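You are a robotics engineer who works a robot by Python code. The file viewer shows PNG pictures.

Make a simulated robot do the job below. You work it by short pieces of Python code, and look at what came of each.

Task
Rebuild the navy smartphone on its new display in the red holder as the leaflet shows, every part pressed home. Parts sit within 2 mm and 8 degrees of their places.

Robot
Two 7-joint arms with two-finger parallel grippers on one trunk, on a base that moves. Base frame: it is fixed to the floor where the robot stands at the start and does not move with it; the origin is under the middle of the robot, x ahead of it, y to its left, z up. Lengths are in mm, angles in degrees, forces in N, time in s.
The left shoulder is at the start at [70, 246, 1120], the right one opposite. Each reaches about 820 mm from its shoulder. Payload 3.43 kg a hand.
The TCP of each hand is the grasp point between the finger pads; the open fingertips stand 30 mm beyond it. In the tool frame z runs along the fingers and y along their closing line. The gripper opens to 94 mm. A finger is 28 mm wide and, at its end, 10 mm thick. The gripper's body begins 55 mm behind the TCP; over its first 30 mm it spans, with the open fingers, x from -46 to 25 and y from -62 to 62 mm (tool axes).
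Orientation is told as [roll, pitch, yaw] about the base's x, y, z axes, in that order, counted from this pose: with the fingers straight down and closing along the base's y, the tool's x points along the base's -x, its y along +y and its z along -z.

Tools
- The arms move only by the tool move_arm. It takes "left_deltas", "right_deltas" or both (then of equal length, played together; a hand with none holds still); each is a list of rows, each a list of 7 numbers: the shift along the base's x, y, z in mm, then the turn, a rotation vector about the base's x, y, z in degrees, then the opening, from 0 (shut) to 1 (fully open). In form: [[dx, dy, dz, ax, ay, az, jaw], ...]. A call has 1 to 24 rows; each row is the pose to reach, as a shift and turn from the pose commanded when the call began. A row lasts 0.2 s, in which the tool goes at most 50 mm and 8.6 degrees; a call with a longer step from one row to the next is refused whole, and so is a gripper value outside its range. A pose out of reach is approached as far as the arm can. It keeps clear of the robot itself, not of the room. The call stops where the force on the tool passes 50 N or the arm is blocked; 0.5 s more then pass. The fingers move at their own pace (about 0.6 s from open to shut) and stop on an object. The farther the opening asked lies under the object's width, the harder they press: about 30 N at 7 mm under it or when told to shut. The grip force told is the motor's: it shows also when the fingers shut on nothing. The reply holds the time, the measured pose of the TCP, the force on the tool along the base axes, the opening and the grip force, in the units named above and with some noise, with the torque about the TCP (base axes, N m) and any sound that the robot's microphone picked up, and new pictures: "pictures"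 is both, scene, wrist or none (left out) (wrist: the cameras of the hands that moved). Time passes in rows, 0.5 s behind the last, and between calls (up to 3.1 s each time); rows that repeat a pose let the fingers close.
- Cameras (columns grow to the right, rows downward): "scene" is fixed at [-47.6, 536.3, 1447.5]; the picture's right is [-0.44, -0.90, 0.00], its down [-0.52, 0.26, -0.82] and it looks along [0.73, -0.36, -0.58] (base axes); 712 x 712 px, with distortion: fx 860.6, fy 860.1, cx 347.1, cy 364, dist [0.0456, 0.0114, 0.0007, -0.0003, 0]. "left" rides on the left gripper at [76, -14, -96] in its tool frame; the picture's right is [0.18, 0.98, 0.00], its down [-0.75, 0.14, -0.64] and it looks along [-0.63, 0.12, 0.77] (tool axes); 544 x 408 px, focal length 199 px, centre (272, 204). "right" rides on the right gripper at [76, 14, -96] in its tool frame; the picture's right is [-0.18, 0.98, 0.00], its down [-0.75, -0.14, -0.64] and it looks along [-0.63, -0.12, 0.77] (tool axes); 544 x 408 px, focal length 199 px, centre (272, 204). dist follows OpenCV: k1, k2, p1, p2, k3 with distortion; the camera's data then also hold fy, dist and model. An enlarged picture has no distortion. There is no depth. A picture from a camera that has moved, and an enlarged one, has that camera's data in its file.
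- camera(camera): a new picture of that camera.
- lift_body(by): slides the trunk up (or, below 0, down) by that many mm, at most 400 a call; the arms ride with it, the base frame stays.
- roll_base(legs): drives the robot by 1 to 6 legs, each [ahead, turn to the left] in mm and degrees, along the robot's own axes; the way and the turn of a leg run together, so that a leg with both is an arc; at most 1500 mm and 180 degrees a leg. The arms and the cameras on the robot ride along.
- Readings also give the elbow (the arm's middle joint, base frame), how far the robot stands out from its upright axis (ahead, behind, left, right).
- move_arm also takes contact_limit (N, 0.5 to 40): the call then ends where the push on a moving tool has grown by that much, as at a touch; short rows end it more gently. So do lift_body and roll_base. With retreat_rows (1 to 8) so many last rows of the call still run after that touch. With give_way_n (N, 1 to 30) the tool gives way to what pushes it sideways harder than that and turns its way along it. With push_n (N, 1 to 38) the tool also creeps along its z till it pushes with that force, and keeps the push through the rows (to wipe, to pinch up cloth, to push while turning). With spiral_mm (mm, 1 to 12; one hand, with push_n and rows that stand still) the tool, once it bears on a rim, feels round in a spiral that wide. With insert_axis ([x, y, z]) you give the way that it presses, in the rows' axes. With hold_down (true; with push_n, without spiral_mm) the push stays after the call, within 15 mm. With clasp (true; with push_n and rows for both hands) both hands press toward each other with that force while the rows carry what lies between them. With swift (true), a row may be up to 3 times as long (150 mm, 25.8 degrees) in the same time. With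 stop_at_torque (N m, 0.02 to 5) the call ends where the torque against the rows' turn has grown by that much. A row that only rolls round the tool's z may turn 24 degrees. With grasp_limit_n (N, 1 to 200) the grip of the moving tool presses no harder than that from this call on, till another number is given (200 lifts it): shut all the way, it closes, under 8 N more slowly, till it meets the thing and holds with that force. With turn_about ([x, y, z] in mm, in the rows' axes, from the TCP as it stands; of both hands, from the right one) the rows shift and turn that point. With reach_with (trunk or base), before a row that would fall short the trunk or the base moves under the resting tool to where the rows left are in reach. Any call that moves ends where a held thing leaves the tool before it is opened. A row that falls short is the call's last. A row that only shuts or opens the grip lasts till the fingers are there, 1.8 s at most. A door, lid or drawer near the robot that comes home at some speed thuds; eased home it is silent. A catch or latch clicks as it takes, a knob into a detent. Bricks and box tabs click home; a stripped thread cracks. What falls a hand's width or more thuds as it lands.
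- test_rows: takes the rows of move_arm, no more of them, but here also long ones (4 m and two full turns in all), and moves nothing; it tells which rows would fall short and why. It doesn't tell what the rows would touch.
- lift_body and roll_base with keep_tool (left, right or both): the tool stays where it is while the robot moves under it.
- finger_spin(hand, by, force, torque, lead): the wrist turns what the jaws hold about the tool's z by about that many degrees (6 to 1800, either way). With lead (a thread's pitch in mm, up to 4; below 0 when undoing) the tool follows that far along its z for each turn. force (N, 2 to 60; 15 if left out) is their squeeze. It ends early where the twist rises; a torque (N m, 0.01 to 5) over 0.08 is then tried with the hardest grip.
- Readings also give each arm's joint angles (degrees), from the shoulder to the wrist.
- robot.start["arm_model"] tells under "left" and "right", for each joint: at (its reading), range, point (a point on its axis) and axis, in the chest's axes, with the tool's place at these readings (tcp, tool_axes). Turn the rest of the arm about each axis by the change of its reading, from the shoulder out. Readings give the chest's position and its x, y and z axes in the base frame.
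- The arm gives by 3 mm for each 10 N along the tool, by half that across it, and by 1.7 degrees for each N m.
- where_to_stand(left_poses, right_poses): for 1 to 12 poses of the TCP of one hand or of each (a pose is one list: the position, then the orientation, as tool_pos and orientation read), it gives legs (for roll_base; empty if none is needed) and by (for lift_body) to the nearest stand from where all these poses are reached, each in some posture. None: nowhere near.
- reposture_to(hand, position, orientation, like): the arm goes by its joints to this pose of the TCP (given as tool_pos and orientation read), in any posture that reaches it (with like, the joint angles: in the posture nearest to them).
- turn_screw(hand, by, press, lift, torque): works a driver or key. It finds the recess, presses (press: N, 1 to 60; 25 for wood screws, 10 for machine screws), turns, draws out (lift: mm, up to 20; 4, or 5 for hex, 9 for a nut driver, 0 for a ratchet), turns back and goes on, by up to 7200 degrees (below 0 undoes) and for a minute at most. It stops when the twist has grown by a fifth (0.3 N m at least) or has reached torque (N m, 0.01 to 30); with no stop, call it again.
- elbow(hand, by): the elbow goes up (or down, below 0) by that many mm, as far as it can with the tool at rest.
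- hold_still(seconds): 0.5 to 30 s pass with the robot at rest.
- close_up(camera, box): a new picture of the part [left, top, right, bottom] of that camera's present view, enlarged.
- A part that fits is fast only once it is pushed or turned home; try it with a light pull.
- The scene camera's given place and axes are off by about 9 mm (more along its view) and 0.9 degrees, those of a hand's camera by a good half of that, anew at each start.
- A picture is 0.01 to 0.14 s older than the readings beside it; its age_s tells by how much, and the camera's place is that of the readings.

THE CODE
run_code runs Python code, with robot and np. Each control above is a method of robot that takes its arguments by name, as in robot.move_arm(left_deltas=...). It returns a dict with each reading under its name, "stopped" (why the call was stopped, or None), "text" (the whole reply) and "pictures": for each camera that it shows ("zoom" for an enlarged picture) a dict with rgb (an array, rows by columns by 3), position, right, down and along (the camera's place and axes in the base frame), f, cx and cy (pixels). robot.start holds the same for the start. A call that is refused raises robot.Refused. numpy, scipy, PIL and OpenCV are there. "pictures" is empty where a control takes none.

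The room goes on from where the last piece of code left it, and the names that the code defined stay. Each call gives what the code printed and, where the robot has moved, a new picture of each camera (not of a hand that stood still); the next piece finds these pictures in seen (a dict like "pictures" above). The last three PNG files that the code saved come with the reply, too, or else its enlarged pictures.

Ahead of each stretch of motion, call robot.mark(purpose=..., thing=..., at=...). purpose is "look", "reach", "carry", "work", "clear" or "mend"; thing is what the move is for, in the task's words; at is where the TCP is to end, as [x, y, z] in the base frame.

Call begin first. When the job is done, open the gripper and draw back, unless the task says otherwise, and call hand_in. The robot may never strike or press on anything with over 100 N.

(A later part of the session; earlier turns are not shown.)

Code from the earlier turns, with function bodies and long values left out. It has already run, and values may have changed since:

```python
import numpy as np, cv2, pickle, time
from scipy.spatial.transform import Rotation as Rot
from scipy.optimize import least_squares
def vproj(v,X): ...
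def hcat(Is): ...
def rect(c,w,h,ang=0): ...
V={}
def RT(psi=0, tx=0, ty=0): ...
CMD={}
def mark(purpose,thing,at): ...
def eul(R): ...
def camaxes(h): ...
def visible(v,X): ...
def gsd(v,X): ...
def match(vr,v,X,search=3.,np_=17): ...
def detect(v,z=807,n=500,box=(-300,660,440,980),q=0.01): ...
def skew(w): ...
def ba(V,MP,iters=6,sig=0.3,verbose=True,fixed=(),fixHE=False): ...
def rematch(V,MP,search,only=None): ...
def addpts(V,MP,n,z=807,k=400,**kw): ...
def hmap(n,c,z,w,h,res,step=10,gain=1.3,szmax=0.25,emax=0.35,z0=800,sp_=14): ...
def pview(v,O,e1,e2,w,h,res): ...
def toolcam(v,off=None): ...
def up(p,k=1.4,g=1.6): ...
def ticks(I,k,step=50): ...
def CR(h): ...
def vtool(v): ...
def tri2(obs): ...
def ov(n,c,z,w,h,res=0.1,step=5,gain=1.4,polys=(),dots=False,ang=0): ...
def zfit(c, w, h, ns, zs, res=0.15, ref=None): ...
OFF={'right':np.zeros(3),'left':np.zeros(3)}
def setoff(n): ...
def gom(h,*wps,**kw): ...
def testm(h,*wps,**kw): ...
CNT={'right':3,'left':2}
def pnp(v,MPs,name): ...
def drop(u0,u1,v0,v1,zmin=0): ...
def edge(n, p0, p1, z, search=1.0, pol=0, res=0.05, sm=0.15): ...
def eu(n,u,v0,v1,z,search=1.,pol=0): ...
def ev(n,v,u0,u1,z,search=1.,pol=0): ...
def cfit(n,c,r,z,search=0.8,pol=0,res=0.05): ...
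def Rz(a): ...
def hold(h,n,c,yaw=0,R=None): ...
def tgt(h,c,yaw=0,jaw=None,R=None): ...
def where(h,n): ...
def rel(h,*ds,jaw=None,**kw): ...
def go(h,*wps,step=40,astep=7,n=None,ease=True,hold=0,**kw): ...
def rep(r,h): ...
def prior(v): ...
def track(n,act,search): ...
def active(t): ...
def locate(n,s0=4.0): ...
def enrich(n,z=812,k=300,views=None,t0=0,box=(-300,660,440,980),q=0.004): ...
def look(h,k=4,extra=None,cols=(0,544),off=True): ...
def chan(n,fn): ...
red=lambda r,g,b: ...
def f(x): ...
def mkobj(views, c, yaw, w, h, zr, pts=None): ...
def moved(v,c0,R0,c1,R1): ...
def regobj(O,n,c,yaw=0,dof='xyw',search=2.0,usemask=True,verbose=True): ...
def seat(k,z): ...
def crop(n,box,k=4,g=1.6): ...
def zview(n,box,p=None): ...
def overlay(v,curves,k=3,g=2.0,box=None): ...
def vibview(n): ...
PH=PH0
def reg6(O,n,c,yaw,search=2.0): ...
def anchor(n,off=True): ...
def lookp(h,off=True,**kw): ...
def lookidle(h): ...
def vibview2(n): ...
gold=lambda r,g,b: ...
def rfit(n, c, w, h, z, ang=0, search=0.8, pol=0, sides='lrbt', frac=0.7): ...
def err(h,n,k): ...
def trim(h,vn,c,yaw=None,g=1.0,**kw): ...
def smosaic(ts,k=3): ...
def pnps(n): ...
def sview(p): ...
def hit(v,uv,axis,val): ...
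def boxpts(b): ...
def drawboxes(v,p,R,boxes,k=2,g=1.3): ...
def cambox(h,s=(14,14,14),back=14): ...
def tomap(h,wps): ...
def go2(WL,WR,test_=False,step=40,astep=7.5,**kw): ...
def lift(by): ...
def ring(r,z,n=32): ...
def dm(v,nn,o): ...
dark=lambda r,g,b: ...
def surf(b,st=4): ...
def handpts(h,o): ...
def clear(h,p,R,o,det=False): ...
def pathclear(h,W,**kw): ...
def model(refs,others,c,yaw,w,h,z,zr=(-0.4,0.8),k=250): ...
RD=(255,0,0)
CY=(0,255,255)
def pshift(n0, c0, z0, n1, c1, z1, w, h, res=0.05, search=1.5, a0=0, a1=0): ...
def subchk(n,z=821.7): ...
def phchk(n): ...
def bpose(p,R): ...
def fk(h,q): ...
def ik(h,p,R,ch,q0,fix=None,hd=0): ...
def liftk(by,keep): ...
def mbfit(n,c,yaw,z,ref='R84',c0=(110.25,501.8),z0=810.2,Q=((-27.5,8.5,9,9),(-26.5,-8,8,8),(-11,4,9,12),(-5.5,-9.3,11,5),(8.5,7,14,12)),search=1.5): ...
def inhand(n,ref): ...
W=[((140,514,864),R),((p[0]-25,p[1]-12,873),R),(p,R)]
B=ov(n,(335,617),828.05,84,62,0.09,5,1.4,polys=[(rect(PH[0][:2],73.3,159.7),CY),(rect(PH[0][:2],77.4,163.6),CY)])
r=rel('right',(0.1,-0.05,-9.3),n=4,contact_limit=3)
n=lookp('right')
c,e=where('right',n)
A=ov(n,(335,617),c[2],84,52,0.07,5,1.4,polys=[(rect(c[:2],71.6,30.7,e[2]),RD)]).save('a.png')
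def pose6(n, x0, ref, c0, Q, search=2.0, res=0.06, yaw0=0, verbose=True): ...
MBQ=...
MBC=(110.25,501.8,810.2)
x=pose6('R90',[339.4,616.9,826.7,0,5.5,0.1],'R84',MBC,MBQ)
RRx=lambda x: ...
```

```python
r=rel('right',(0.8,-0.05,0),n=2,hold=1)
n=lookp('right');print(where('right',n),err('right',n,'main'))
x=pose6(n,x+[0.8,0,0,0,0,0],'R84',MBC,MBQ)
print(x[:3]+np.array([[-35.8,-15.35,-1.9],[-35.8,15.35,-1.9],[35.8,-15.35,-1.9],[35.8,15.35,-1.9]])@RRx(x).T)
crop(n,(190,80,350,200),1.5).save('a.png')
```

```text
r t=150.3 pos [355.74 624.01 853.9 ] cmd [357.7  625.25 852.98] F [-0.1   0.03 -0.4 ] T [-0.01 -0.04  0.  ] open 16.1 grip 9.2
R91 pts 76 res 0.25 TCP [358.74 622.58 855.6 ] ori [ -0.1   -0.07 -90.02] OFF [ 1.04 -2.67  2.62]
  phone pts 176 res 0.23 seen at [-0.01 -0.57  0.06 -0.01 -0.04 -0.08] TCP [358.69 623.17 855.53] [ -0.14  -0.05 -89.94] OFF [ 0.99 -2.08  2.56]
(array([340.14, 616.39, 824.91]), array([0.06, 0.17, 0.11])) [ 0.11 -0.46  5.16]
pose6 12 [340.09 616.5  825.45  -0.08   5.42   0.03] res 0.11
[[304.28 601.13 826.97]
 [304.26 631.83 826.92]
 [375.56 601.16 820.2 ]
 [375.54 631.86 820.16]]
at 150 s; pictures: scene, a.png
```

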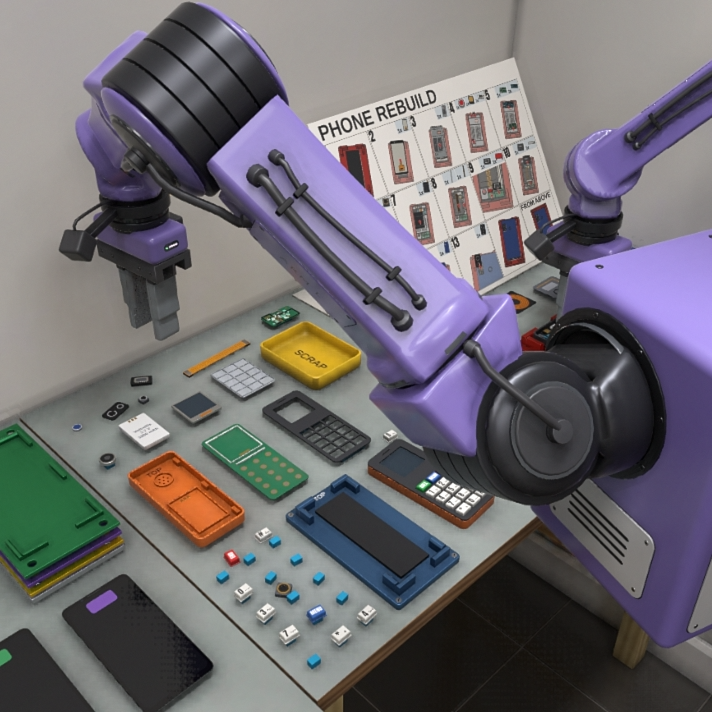

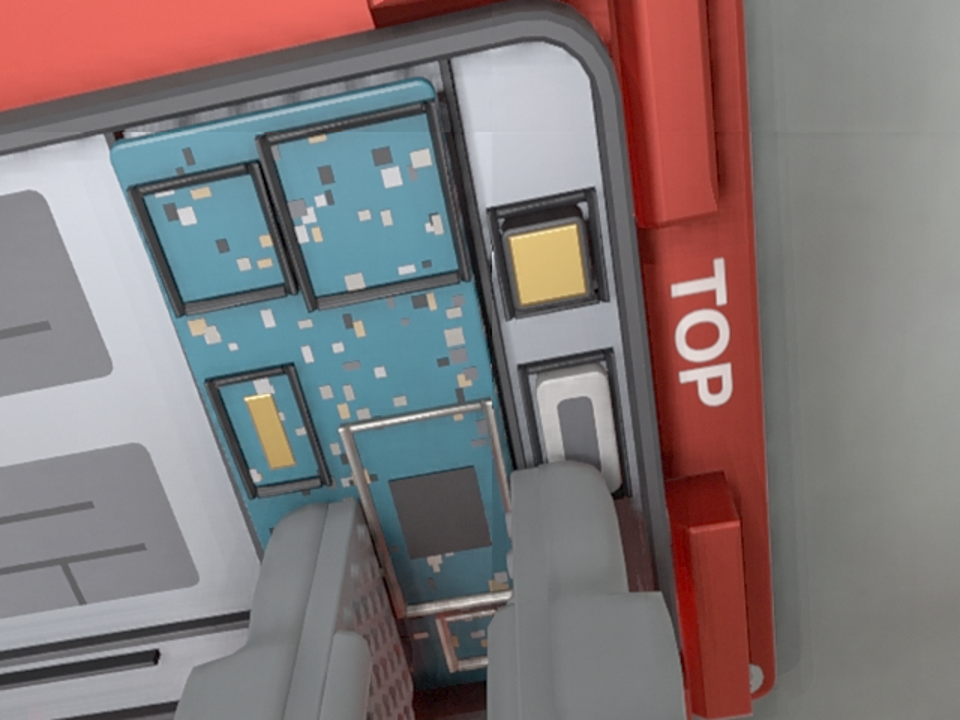

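```python
r=rel('right',(0,0.3,-0.6),(0,0.35,-2.7),n=4,hold=1)
n=lookp('right',off=False);print(where('right',n),err('right',n,'main'))
x=pose6(n,[340.1,616.8,823.1,0,2,0],'R84',MBC,MBQ,search=2.5)
print(x[:3]+np.array([[-35.8,-15.35,-1.9],[-35.8,15.35,-1.9],[35.8,-15.35,-1.9],[35.8,15.35,-1.9]])@RRx(x).T)
crop(n,(190,80,350,200),1.5).save('a.png')
```

```text
r t=151.4 pos [356.49 625.03 851.  ] cmd [357.7  625.6  850.28] F [-0.5  -0.57  0.4 ] T [-0.03  0.02 -0.03] open 16.1 grip 8.9
R92 pts 74 res 0.31 TCP [359.28 623.28 853.51] ori [ -0.14  -0.09 -90.03] OFF [ 1.58 -2.32  3.24]
  phone pts 177 res 0.24 seen at [ 0.16 -0.29  0.1  -0.04 -0.01 -0.16] TCP [358.96 623.61 853.45] [ -0.16  -0.05 -89.87] OFF [ 1.26 -1.99  3.17]
(array([340.41, 616.81, 822.83]), array([0.06, 0.19, 0.17])) [ 0.37 -0.04  3.08]
pose6 12 [340.05 616.9  822.7    0.05   0.45   0.18] res 0.07
[[304.28 601.44 821.06]
 [304.18 632.14 821.09]
 [375.88 601.67 820.5 ]
 [375.78 632.37 820.53]]
at 151 s; pictures: scene, a.png
```

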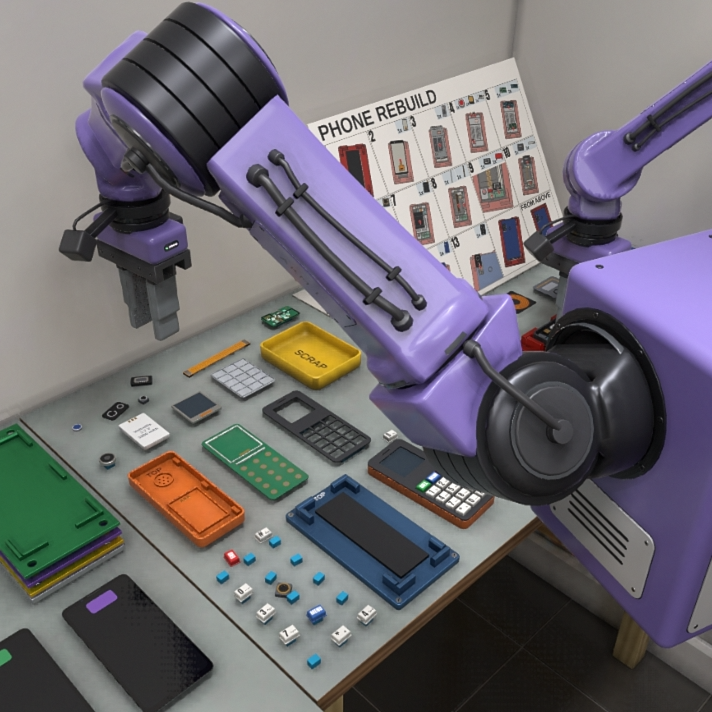

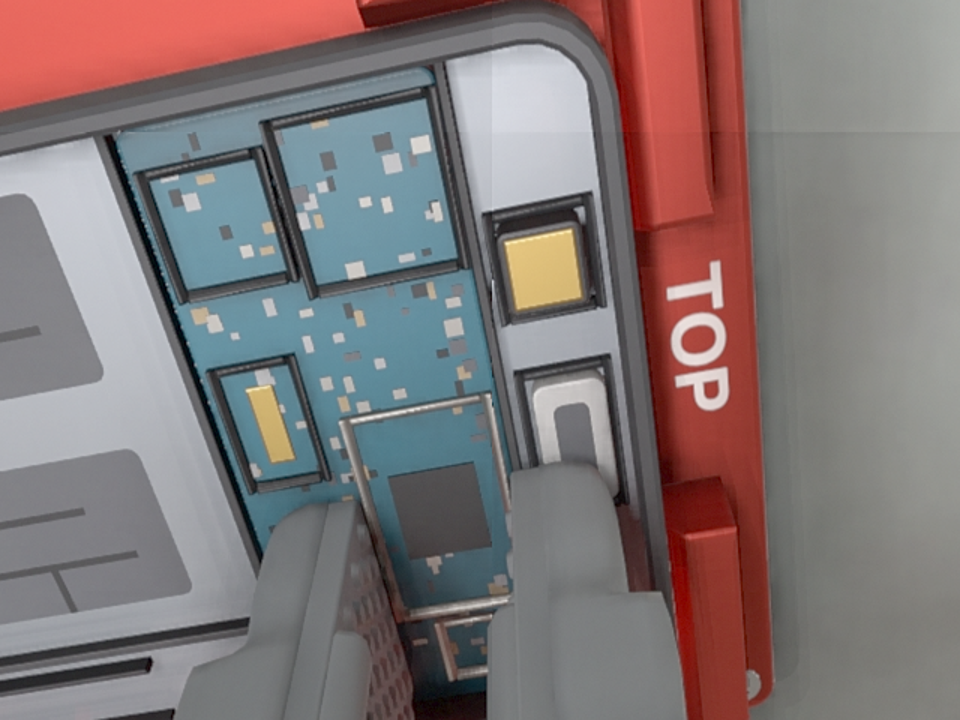

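```python
OFF['right']=np.array([1.3,-1.9,2.9])
mark('work','blue main board',(340,616.8,853.2))
r=go('right',(CMD['right']['p'],None,19.5),n=2,ease=False)
R=RT(-90)
r=gom('right',((358,623,857.5),R,17),((341,617,857.8),R,0),((340,616.8,854.5),R,0),step=9)
n=lookp('right')
x=pose6(n,[340.05,616.9,821.8,0,0,0],'R84',MBC,MBQ)
crop(n,(190,80,350,200),1.5).save('a.png')
```

```text
r t=152.4 pos [357.19 624.91 849.8 ] cmd [357.7  625.6  850.28] F [-0.5  -0.57  1.3 ] T [0.03 0.03 0.06] open 19.0 grip 0.1
r t=153.5 pos [337.01 617.48 851.6 ] cmd [338.7 618.7 851.6] F [0.92 0.23 2.5 ] T [ 0.   -0.02 -0.02] open 0.2 grip 10.4
R93 pts 88 res 0.32 TCP [340.71 616.45 854.2 ] ori [ -0.1   -0.02 -89.97] OFF [ 2.01 -2.25  2.6 ]
  phone pts 175 res 0.24 seen at [ 0.28 -0.31 -0.05  0.02 -0.03 -0.03] TCP [340.42 616.77 854.23] [ -0.13  -0.04 -89.94] OFF [ 1.72 -1.93  2.63]
pose6 8 [339.71 616.25 822.39  -0.34  -0.17  -0.23] res 0.11
at 154 s; pictures: scene, right, a.png
```

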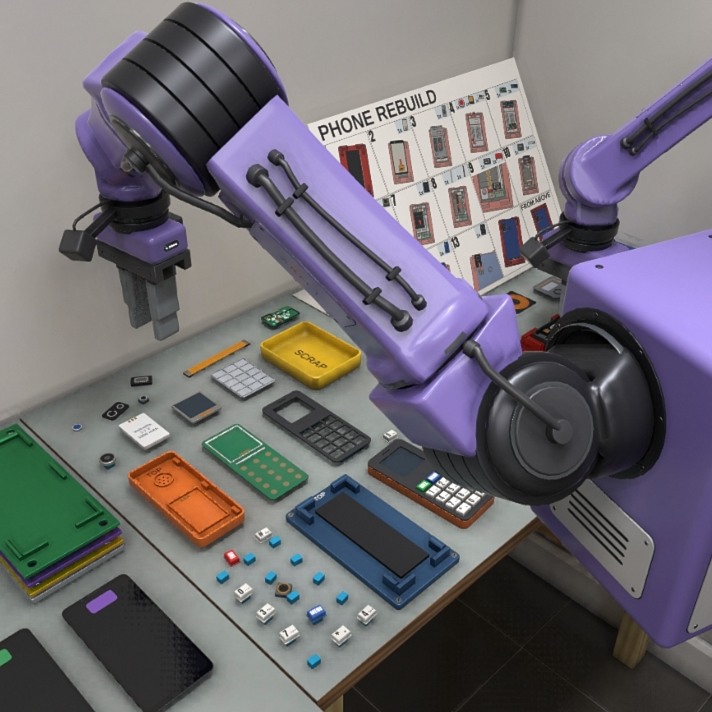

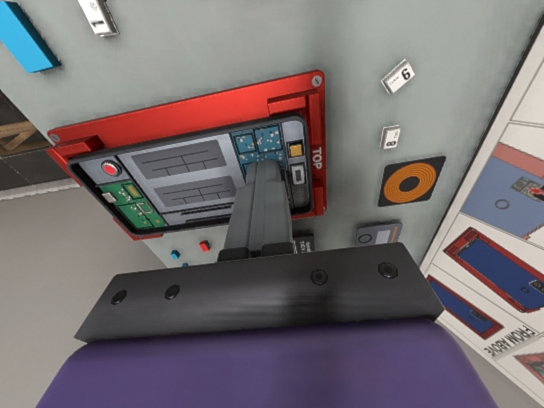

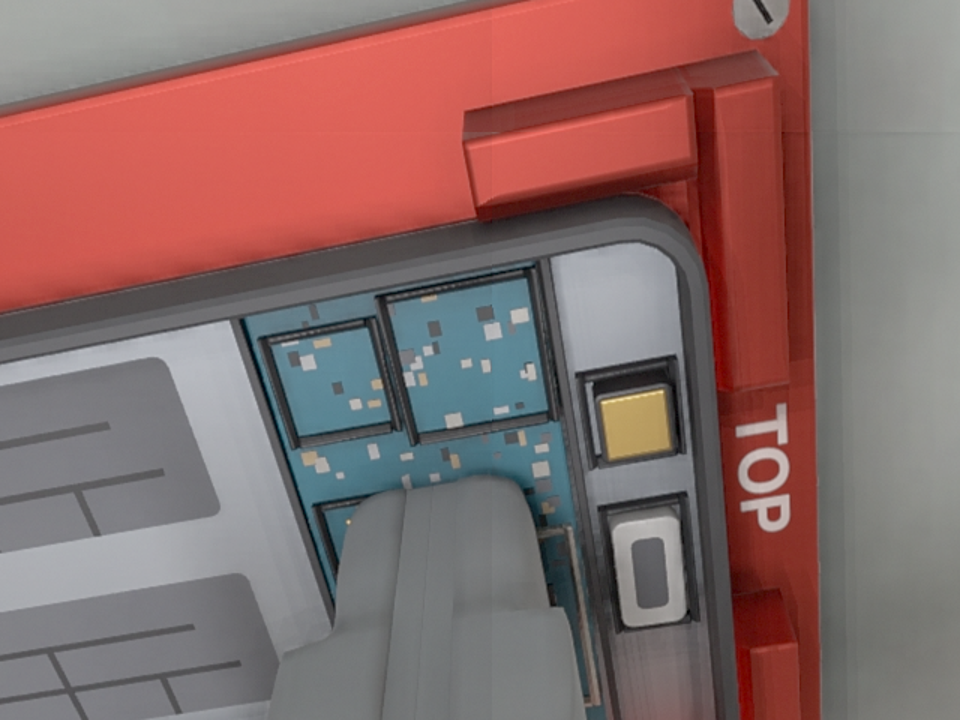

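```python
r=rel('right',(0,0,-6.0),n=5,ease=False,hold=2)
n=lookp('right',off=False)
x=pose6(n,[339.8,616.4,822,0,0,0],'R84',MBC,MBQ)
crop(n,(190,80,350,200),1.5).save('a.png')
```

```text
r t=155.0 pos [337.63 618.43 850.9 ] cmd [338.7 618.7 845.6] F [ 4.2   0.32 13.5 ] T [-0.01 -0.05 -0.02] open 0.2 grip 10.2
    ['heard: snap']
R94 pts 86 res 0.35 TCP [340.83 616.4  852.95] ori [  0.01   0.2  -90.01] OFF [ 2.13 -2.3   7.35]
  phone pts 175 res 0.24 seen at [ 0.16 -0.35 -0.12 -0.04 -0.01  0.02] TCP [340.69 616.73 853.1 ] [ -0.     0.24 -90.03] OFF [ 1.99 -1.97  7.5 ]
pose6 8 [340.11 616.44 821.34  -0.2   -0.15  -0.11] res 0.13
at 155 s; pictures: scene, a.png
```

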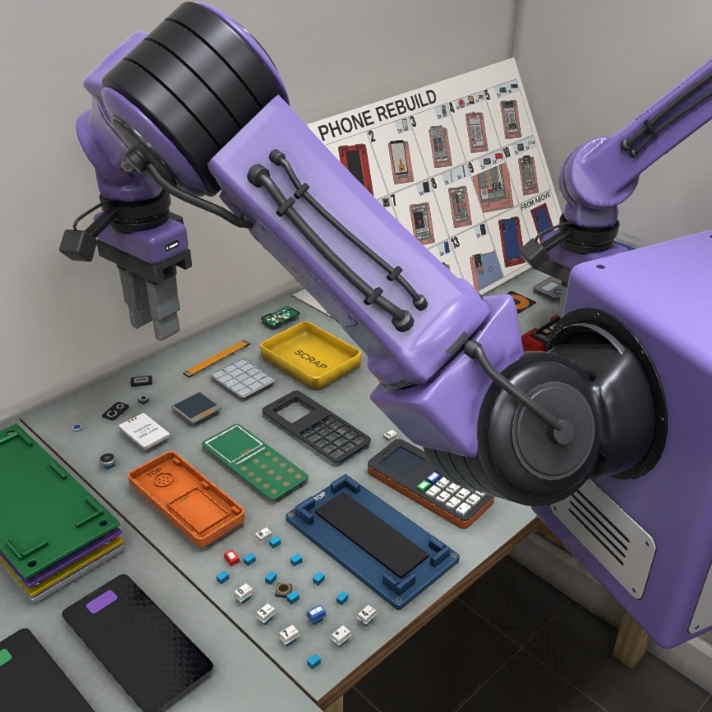

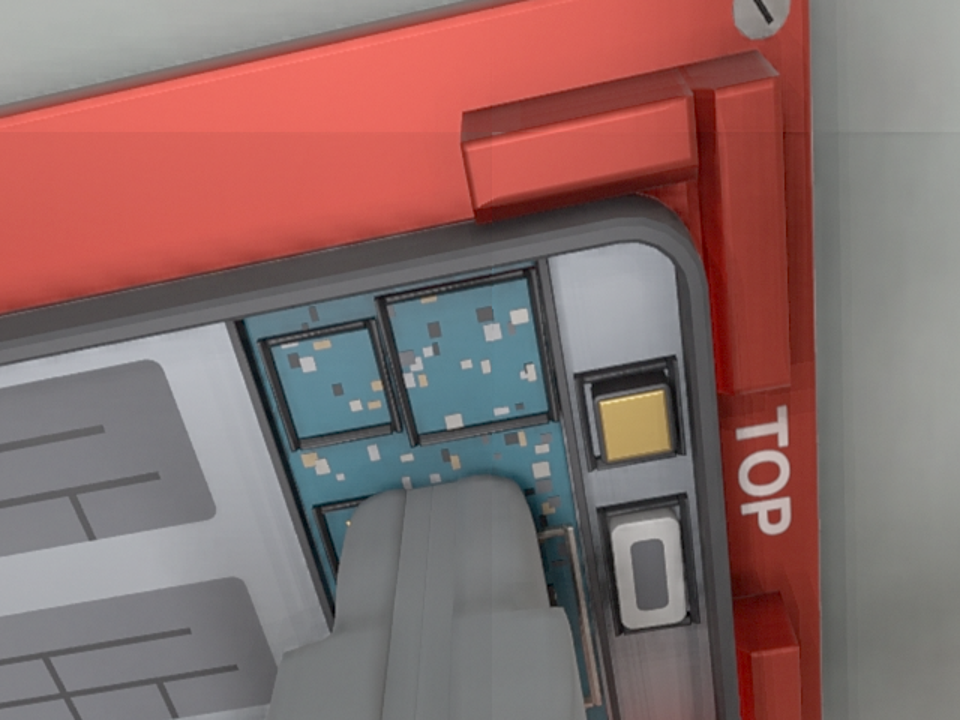

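```python
SBQ=[(15.8,-1.7,6,4.5),(-13.6,-0.5,6,5),(-16,9,11,5),(18.3,9.6,5,5),(1,-1.5,7,5),(7,0,5,5),(-8,-1.5,4,4)]
for a in('R78','R90','R93'): pose6(a,[351,501.8,821.6,0,0,0],'R64',(240.4,500.3,810.35),SBQ)
pose6('R65',[240.4,500.3,810.35,0,0,0],'R64',(240.4,500.3,810.35),SBQ)
n=lookidle('left') or 'L%d'%CNT['left']
print(n,[ (k,np.round(V[k]['o'])) for k in V if k[0]=='L'])
ov(n,(-150,918),805,150,70,0.1,10,1.4).save('a.png')
```

```text
pose6 7 [351.17 501.99 821.33  -0.5    0.33   0.07] res 0.09
pose6 7 [350.8  502.13 821.07  -0.5   -0.1    0.05] res 0.09
pose6 7 [350.78 502.32 821.15  -0.5   -0.03   0.01] res 0.08
pose6 5 [240.64 500.44 809.95  -0.43  -0.4   -0.34] res 0.03
L5 (39, np.float64(0.21904506204944144)) [-115.26  870.53  946.05] [ -0.05  -0.01 -83.06] reading [-118.35  872.26  942.5 ]
L5 [('L0', array([-106.,  501., 1220.])), ('L1', array([ -57.,  653., 1220.])), ('L2', array([ -26.,  750., 1219.])), ('L3', array([ -27.,  748., 1220.])), ('L4', array([-196.,  853., 1017.])), ('L5', array([-196.,  853., 1041.]))]
at 155 s; pictures: a.png
```

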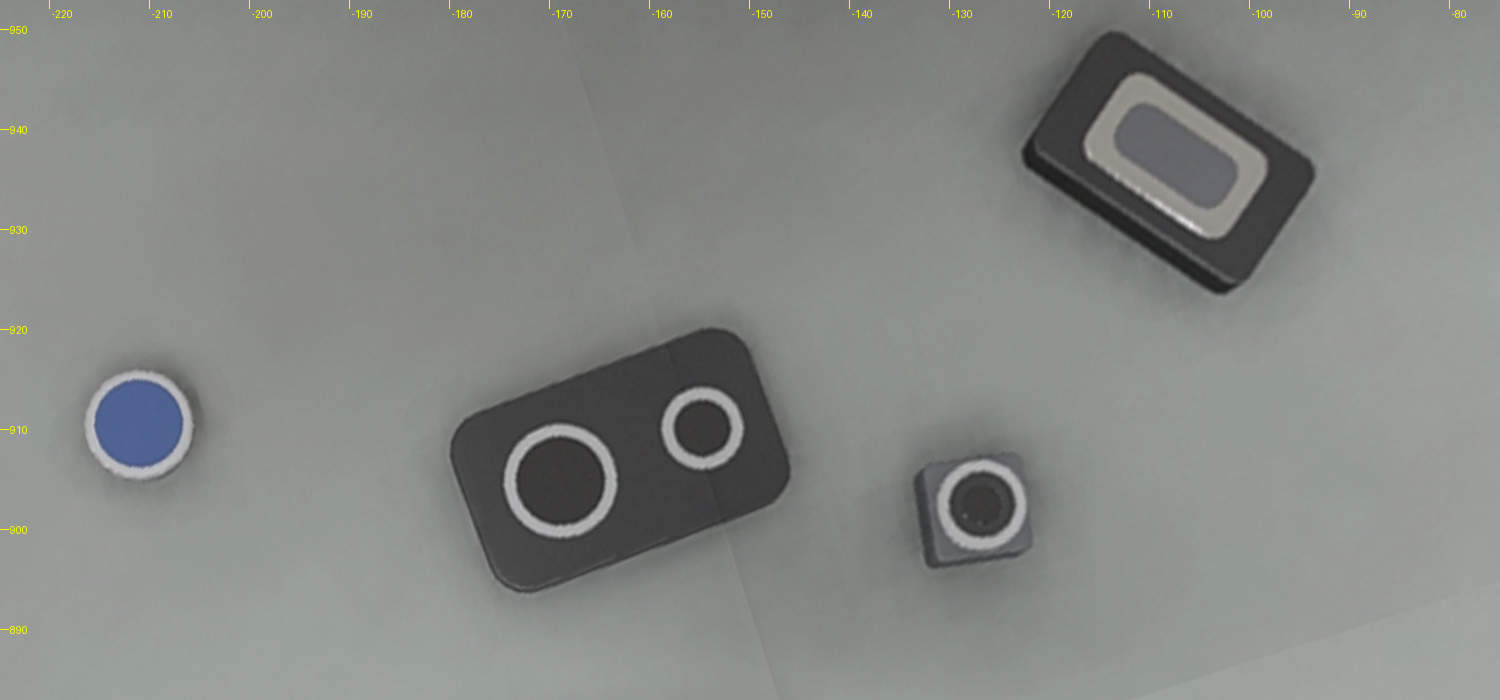

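```python
setoff('L5');print(OFF['left'],CMD['left'])
cand=[k for k in V if 'img' in V[k] and 'o' in V[k] and visible(V[k],np.array([[606.,539,805]])).all()]
print([(k,np.round(V[k]['o'])) for k in cand])
cs=sorted(cand,key=lambda k:np.linalg.norm(V[k]['o']-[606,539,805]))[:3]
hcat([ov(k,(606,539),805,50,50,0.1,5,1.4) for k in cs]).save('a.png');print(cs)
WR=[((341,616.5,866),RT(-90),0),((400,600,882),RT(-90),10),((575,545,874),RT(-90),30),((598,539,851),RT(-90),32)]
WL=[((-121,895,885),RT(-83),22),((-123.2,902.5,850),RT(-83),17)]
OFF['right']=np.array([1.8,-2.0,2.7])
print(pathclear('right',WR));go2(WL,WR,True)
```

```text
[ 2.46 -3.86  5.69] {'p': array([-117.72,  874.39,  940.36]), 'R': array([[-0.99, -0.12,  0.  ],
       [-0.12,  0.99,  0.  ],
       [-0.  ,  0.  , -1.  ]]), 'j': 0.3191489361702128}
[('R0', array([ 312.,  280., 1145.])), ('R2', array([ 393.,  530., 1145.])), ('R51', array([487., 730., 994.])), ('R52', array([534., 822., 938.])), ('R53', array([535., 822., 925.])), ('R54', array([536., 823., 925.])), ('R55', array([ 522.,  782., 1039.])), ('R69', array([317., 424., 955.])), ('R70', array([317., 425., 952.])), ('R71', array([318., 425., 948.])), ('R72', array([317., 425., 948.])), ('R73', array([318., 425., 948.])), ('R74', array([317., 426., 947.])), ('R75', array([317., 426., 947.])), ('R76', array([317., 424., 947.])), ('R79', array([335., 428., 945.])), ('R80', array([318., 427., 946.])), ('R81', array([318., 427., 948.])), ('R82', array([316., 426., 944.]))]
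['R51', 'R53', 'R54']
[99.0, 99.0, 99.0, 99.0, 99.0, 89.5, 57.9, 31.8, 12.3]
9 every row is in reach
at 155 s; pictures: scene, a.png
```

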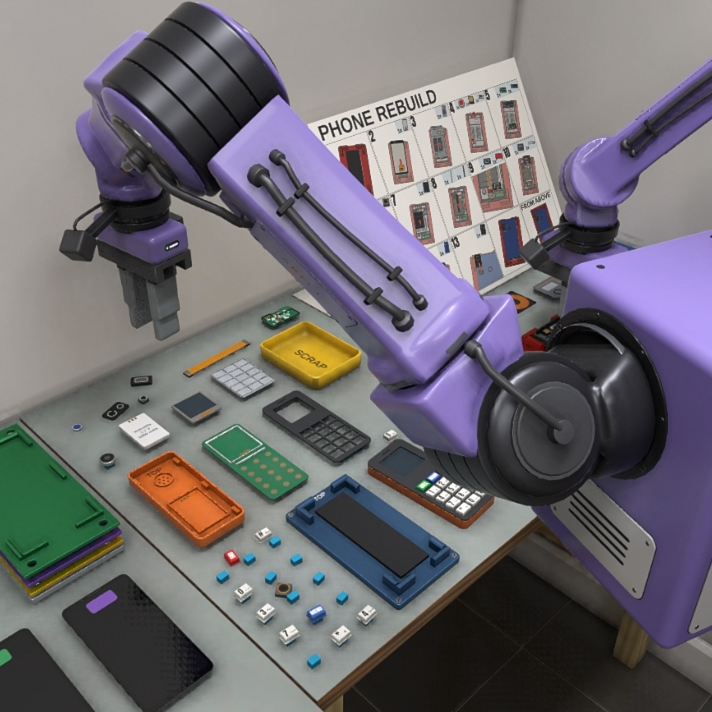

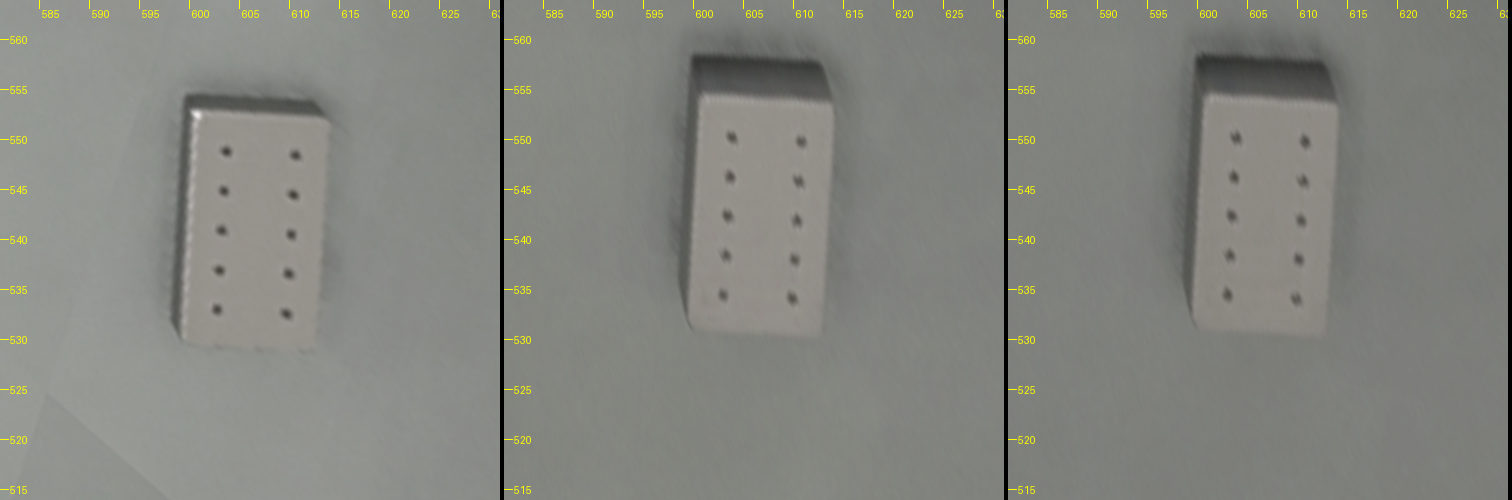

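```python
WR=[((341,616.5,866),RT(-90),0),((400,600,882),RT(-90),10),((575,545,872),RT(-93),30),((599.5,540.2,848),RT(-93.3),31)]
mark('reach','shield can',(600,540,833.5))
r=go2(WL,WR)
drop(303,378,600,634,815)
a=look('right');b=look('left')
hcat([ov(a,(603,540),804,50,50,0.07,5,1.4),ov(b,(-127.5,902),806,50,50,0.07,5,1.4)]).save('a.png')
```

```text
l t=157.4 pos [-126.82  904.77  846.8 ] cmd [-125.66  906.36  844.31] F [0.44 0.7  0.4 ] T [-0.03  0.04  0.01] open 16.7 grip 0.0
r t=157.4 pos [597.6  539.96 845.3 ] cmd [597.7 542.2 845.3] F [ 0.41  0.29 -0.6 ] T [-0.01  0.01 -0.03] open 30.2 grip 0.1
R95 pts 39 res 1.03 TCP [599.48 539.01 848.23] ori [  0.3    0.18 -93.27] OFF [ 1.78 -3.19  2.93]
L6 pts 9 res 0.35 TCP [-122.31  903.76  848.93] ori [  0.08  -0.34 -83.1 ] OFF [ 3.35 -2.6   4.62]
at 157 s; pictures: scene, right, left, a.png
```

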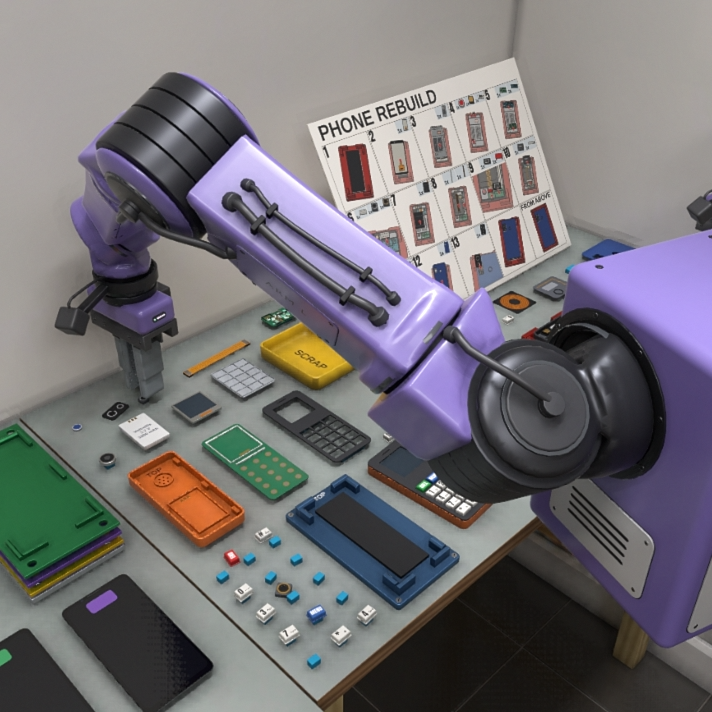

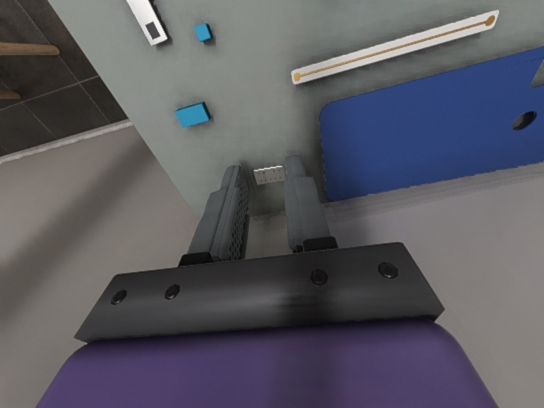

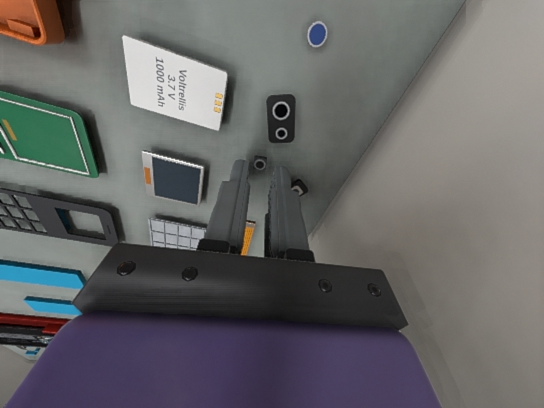

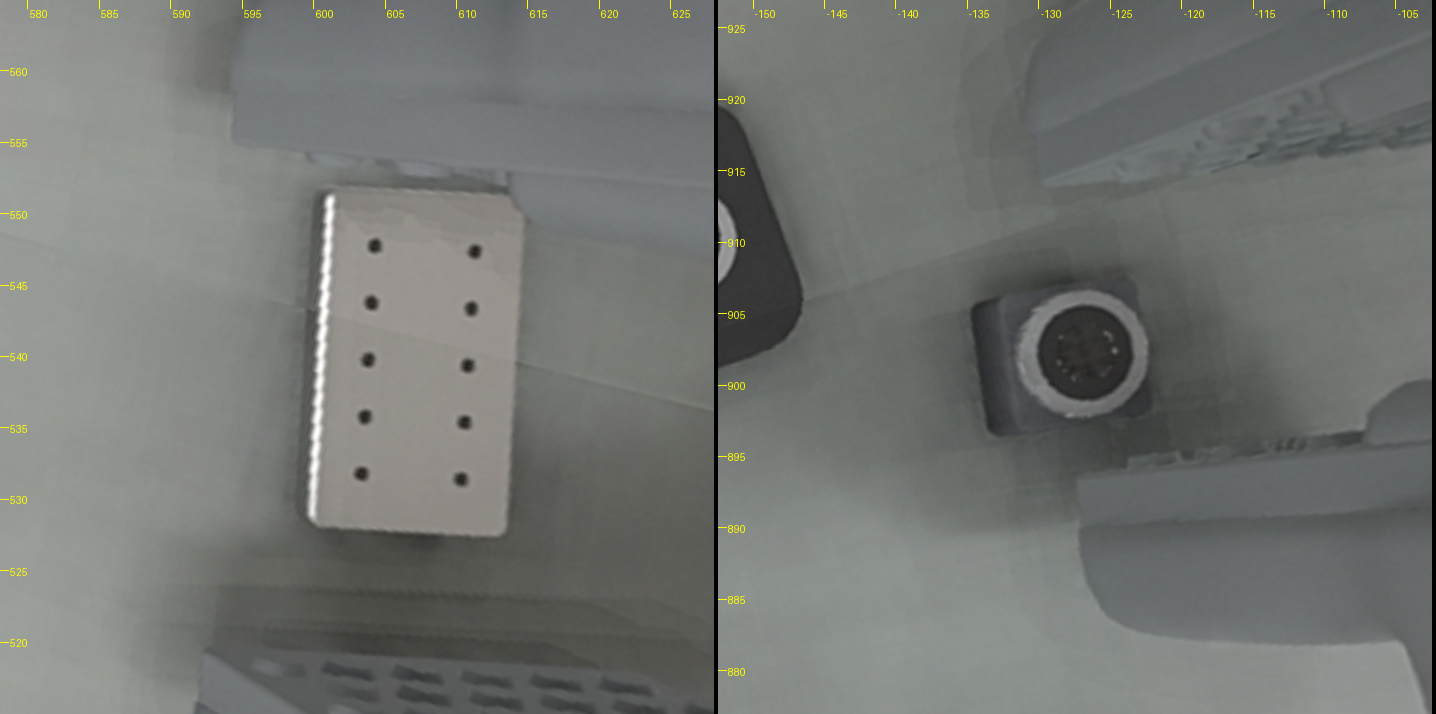

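```python
enrich('R95',808,250,box=(470,660,460,760));print(locate('R95',2.0),setoff('R95')[0],eul(vtool(V['R95'])[1]),OFF['right'])
enrich('L6',805,300,box=(-300,60,700,980));print(locate('L6',2.0),setoff('L6')[0],eul(vtool(V['L6'])[1]),OFF['left'])
print(rfit('R95',(607.2,539.6),14,23.8,804,-3.3,0.6,frac=0.6))
print(zfit((607.3,539.6),11,20,['R95','R51','R53'],np.arange(802.5,806,0.05),0.1))
print(cfit('L6',(-126.65,902.3),3.3,806,0.5),cfit('L5',(-126.8,902.5),3.3,806,0.5))
print(zfit((-126.8,902.3),7,7,['L6','L5'],np.arange(803,810,0.1),0.1),V['L6']['o'],V['R95']['o'])
hcat([ov('R95',(603,540),804,34,34,0.05,2,1.4),ov('L6',(-127.5,902),805.5,20,20,0.03,2,1.8)]).save('a.png')
```

```text
added 11
(49, np.float64(0.8886250435427412)) [599.49 539.02 848.23] [  0.3    0.17 -93.27] [ 1.79 -3.18  2.93]
added 46
(51, np.float64(0.11400135667229433)) [-122.31  903.74  848.93] [  0.08  -0.33 -83.1 ] [ 3.34 -2.62  4.62]
[607.16 539.72  13.89  23.97  -3.24]
(803.9, 0.93)
[-126.78  902.27    3.36    0.  ] [-127.07  902.35    3.33    0.01]
(807.0, 0.97) [-203.49  886.71  944.16] [524.57 561.4  940.09]
at 157 s; pictures: a.png
```

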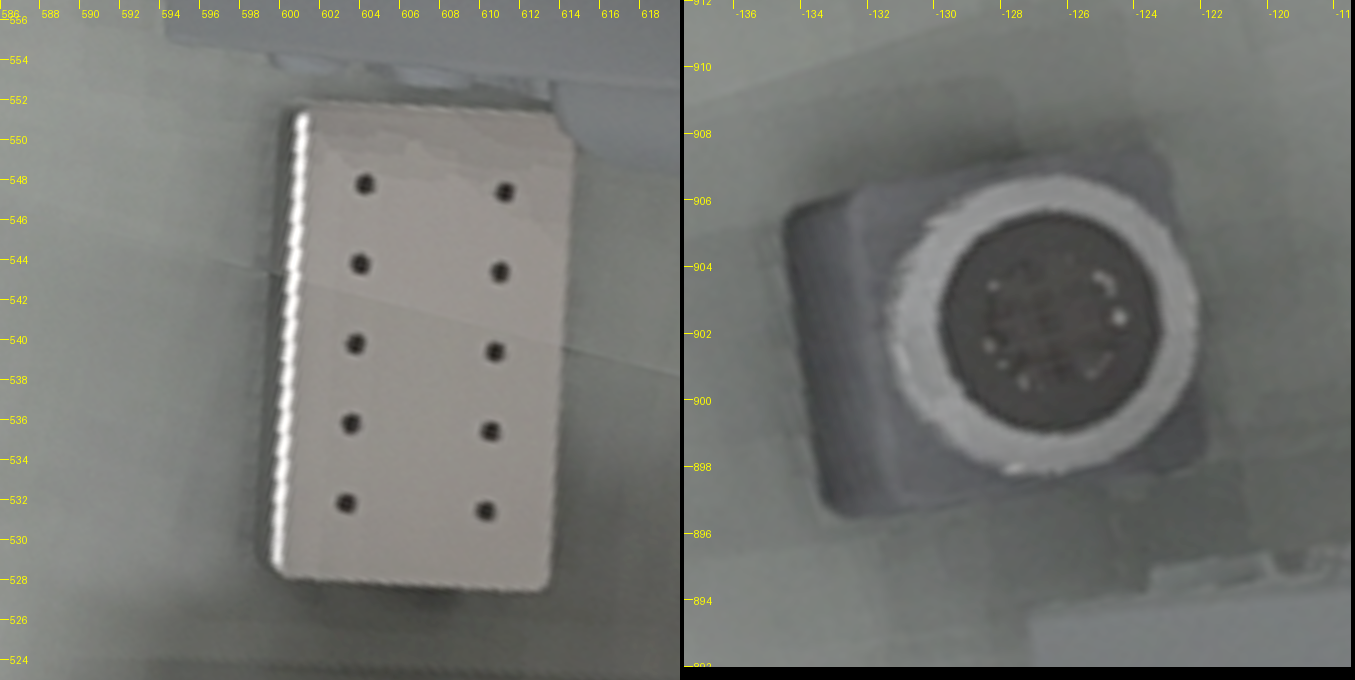

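```python
WR=[((600.6,539.9,841),RT(-93.25),30),((600.8,540.0,833.7),RT(-93.25),29)]
WL=[((-123.5,902.6,843),RT(-83),16),((-123.7,902.6,835.5),RT(-83),15)]
r=go2(WL,WR,step=5)
a=look('right');b=look('left')
hcat([ov(a,(603,540),803.9,40,40,0.06,5,1.4,polys=[(rect((607.3,539.6),14,24,-3.25),RD)]),ov(b,(-127.5,902),805.7,40,40,0.06,5,1.6,polys=[(rect((-127.33,902.16),10,10,7),RD)])]).save('a.png')
```

```text
l t=158.6 pos [-128.61  903.46  834.7 ] cmd [-127.04  905.22  830.88] F [-0.47 -0.48 -0.3 ] T [ 0.01 -0.01  0.01] open 14.9 grip 0.1
r t=158.6 pos [597.59 541.54 831.4 ] cmd [599.01 543.18 830.77] F [ 0.83 -0.37 -0.9 ] T [ 0.    0.   -0.05] open 30.3 grip 0.0
R96 pts 47 res 1.01 TCP [600.52 539.58 833.44] ori [ -0.28   0.06 -93.27] OFF [ 1.51 -3.61  2.67]
L7 pts 44 res 0.19 TCP [-124.26  901.97  836.26] ori [ -0.17   0.26 -83.12] OFF [ 2.79 -3.26  5.38]
at 159 s; pictures: scene, right, left, a.png
```

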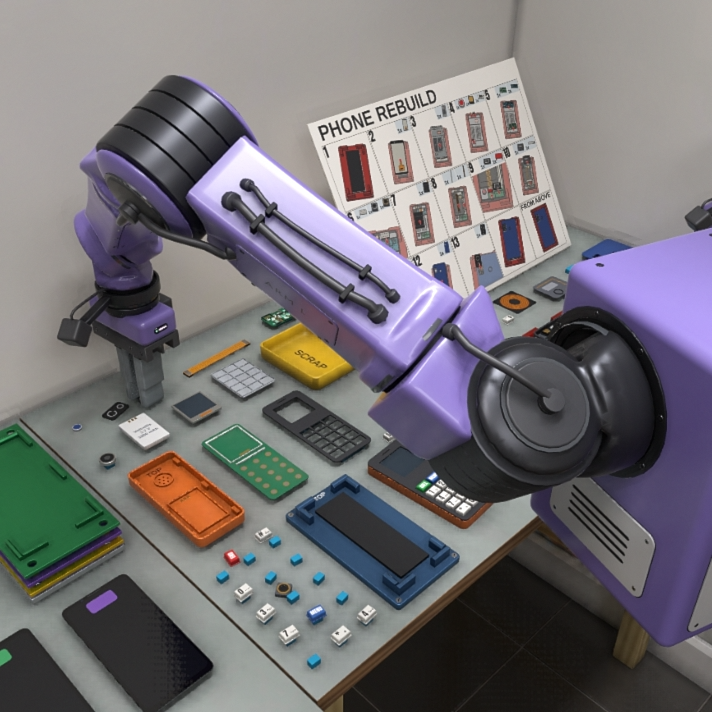

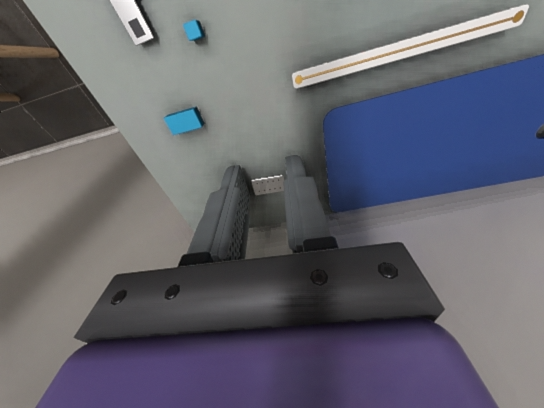

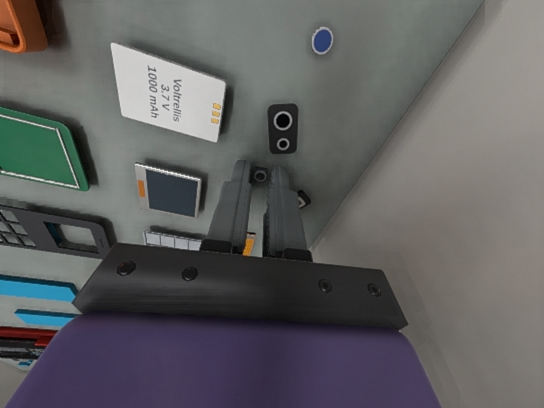

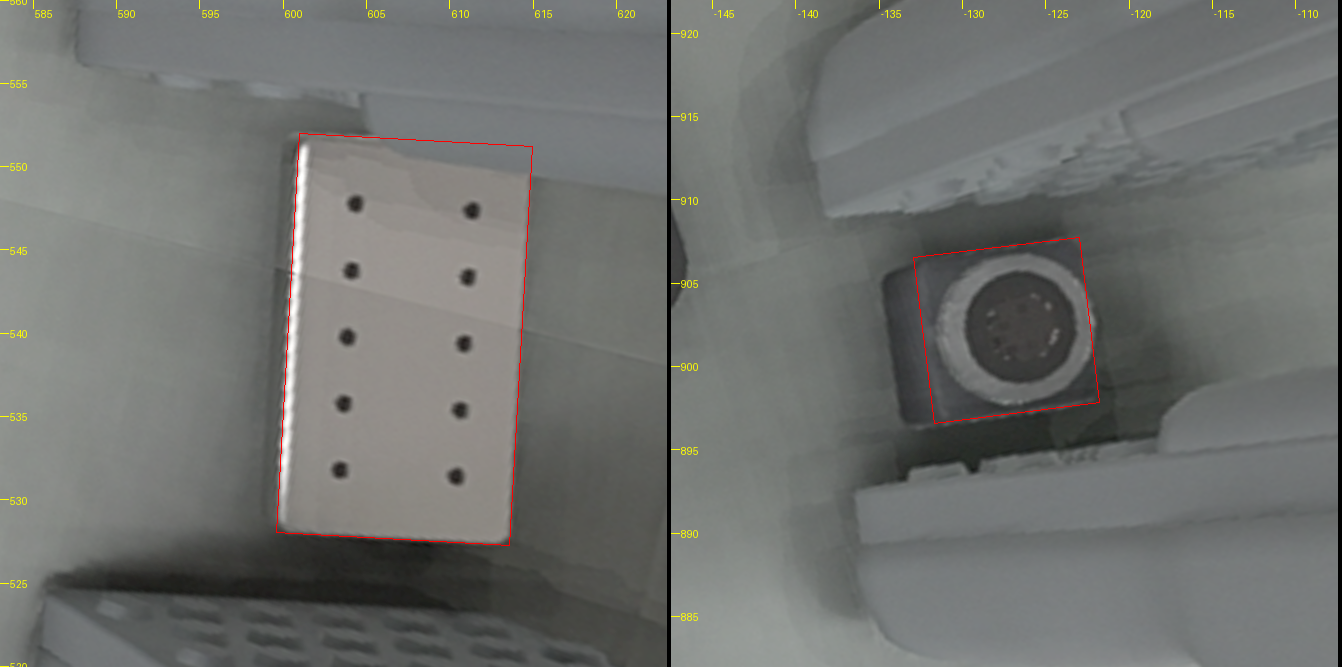

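```python
r=go('right',(CMD['right']['p']+[0,0.4,-0.3],None,27),(CMD['right']['p']+[0,0.4,-0.3],None,0),n=3,ease=False,grasp_limit_n=11,hold=3)
ngR=look('right',off=False)
mark('reach','small silver camera',(-122.3,902.6,834.2))
r=rel('left',(2.0,0.45,-1.5),(2.0,0.45,-7),n=8,ease=False,contact_limit=2)
b=look('left',off=False)
hcat([ov(ngR,(603,540),803.9,40,40,0.06,5,1.4,polys=[(rect((607.3,539.6),14,24,-3.25),RD)]),ov(b,(-127.5,902),805.7,40,40,0.06,5,1.6,polys=[(rect((-127.33,902.16),10,10,7),RD)])]).save('a.png')
```

```text
r t=160.8 pos [598.09 542.43 829.2 ] cmd [599.01 543.58 830.47] F [ 0.51 -0.06  0.5 ] T [-0.   -0.01  0.01] open 23.7 grip 8.5
R97 pts 46 res 1.27 TCP [600.3  540.54 832.66] ori [ -0.59   0.12 -93.28] OFF [ 1.29 -3.05  2.19]
l t=163.0 pos [-127.08  902.33  830.5 ] cmd [-125.04  905.67  827.7 ] F [ 0.23 -0.6   0.5 ] T [-0.01  0.    0.  ] open 14.8 grip 0.2
    ["stopped in row 8 (left hand): the force on the tool changed by as much as was asked; the commanded pose now lies on the row's line, as far along as the tool got"]
L8 pts 22 res 0.24 TCP [-122.66  902.35  832.77] ori [ -0.09   0.17 -83.15] OFF [ 2.38 -3.33  5.07]
at 163 s; pictures: scene, right, left, a.png
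```

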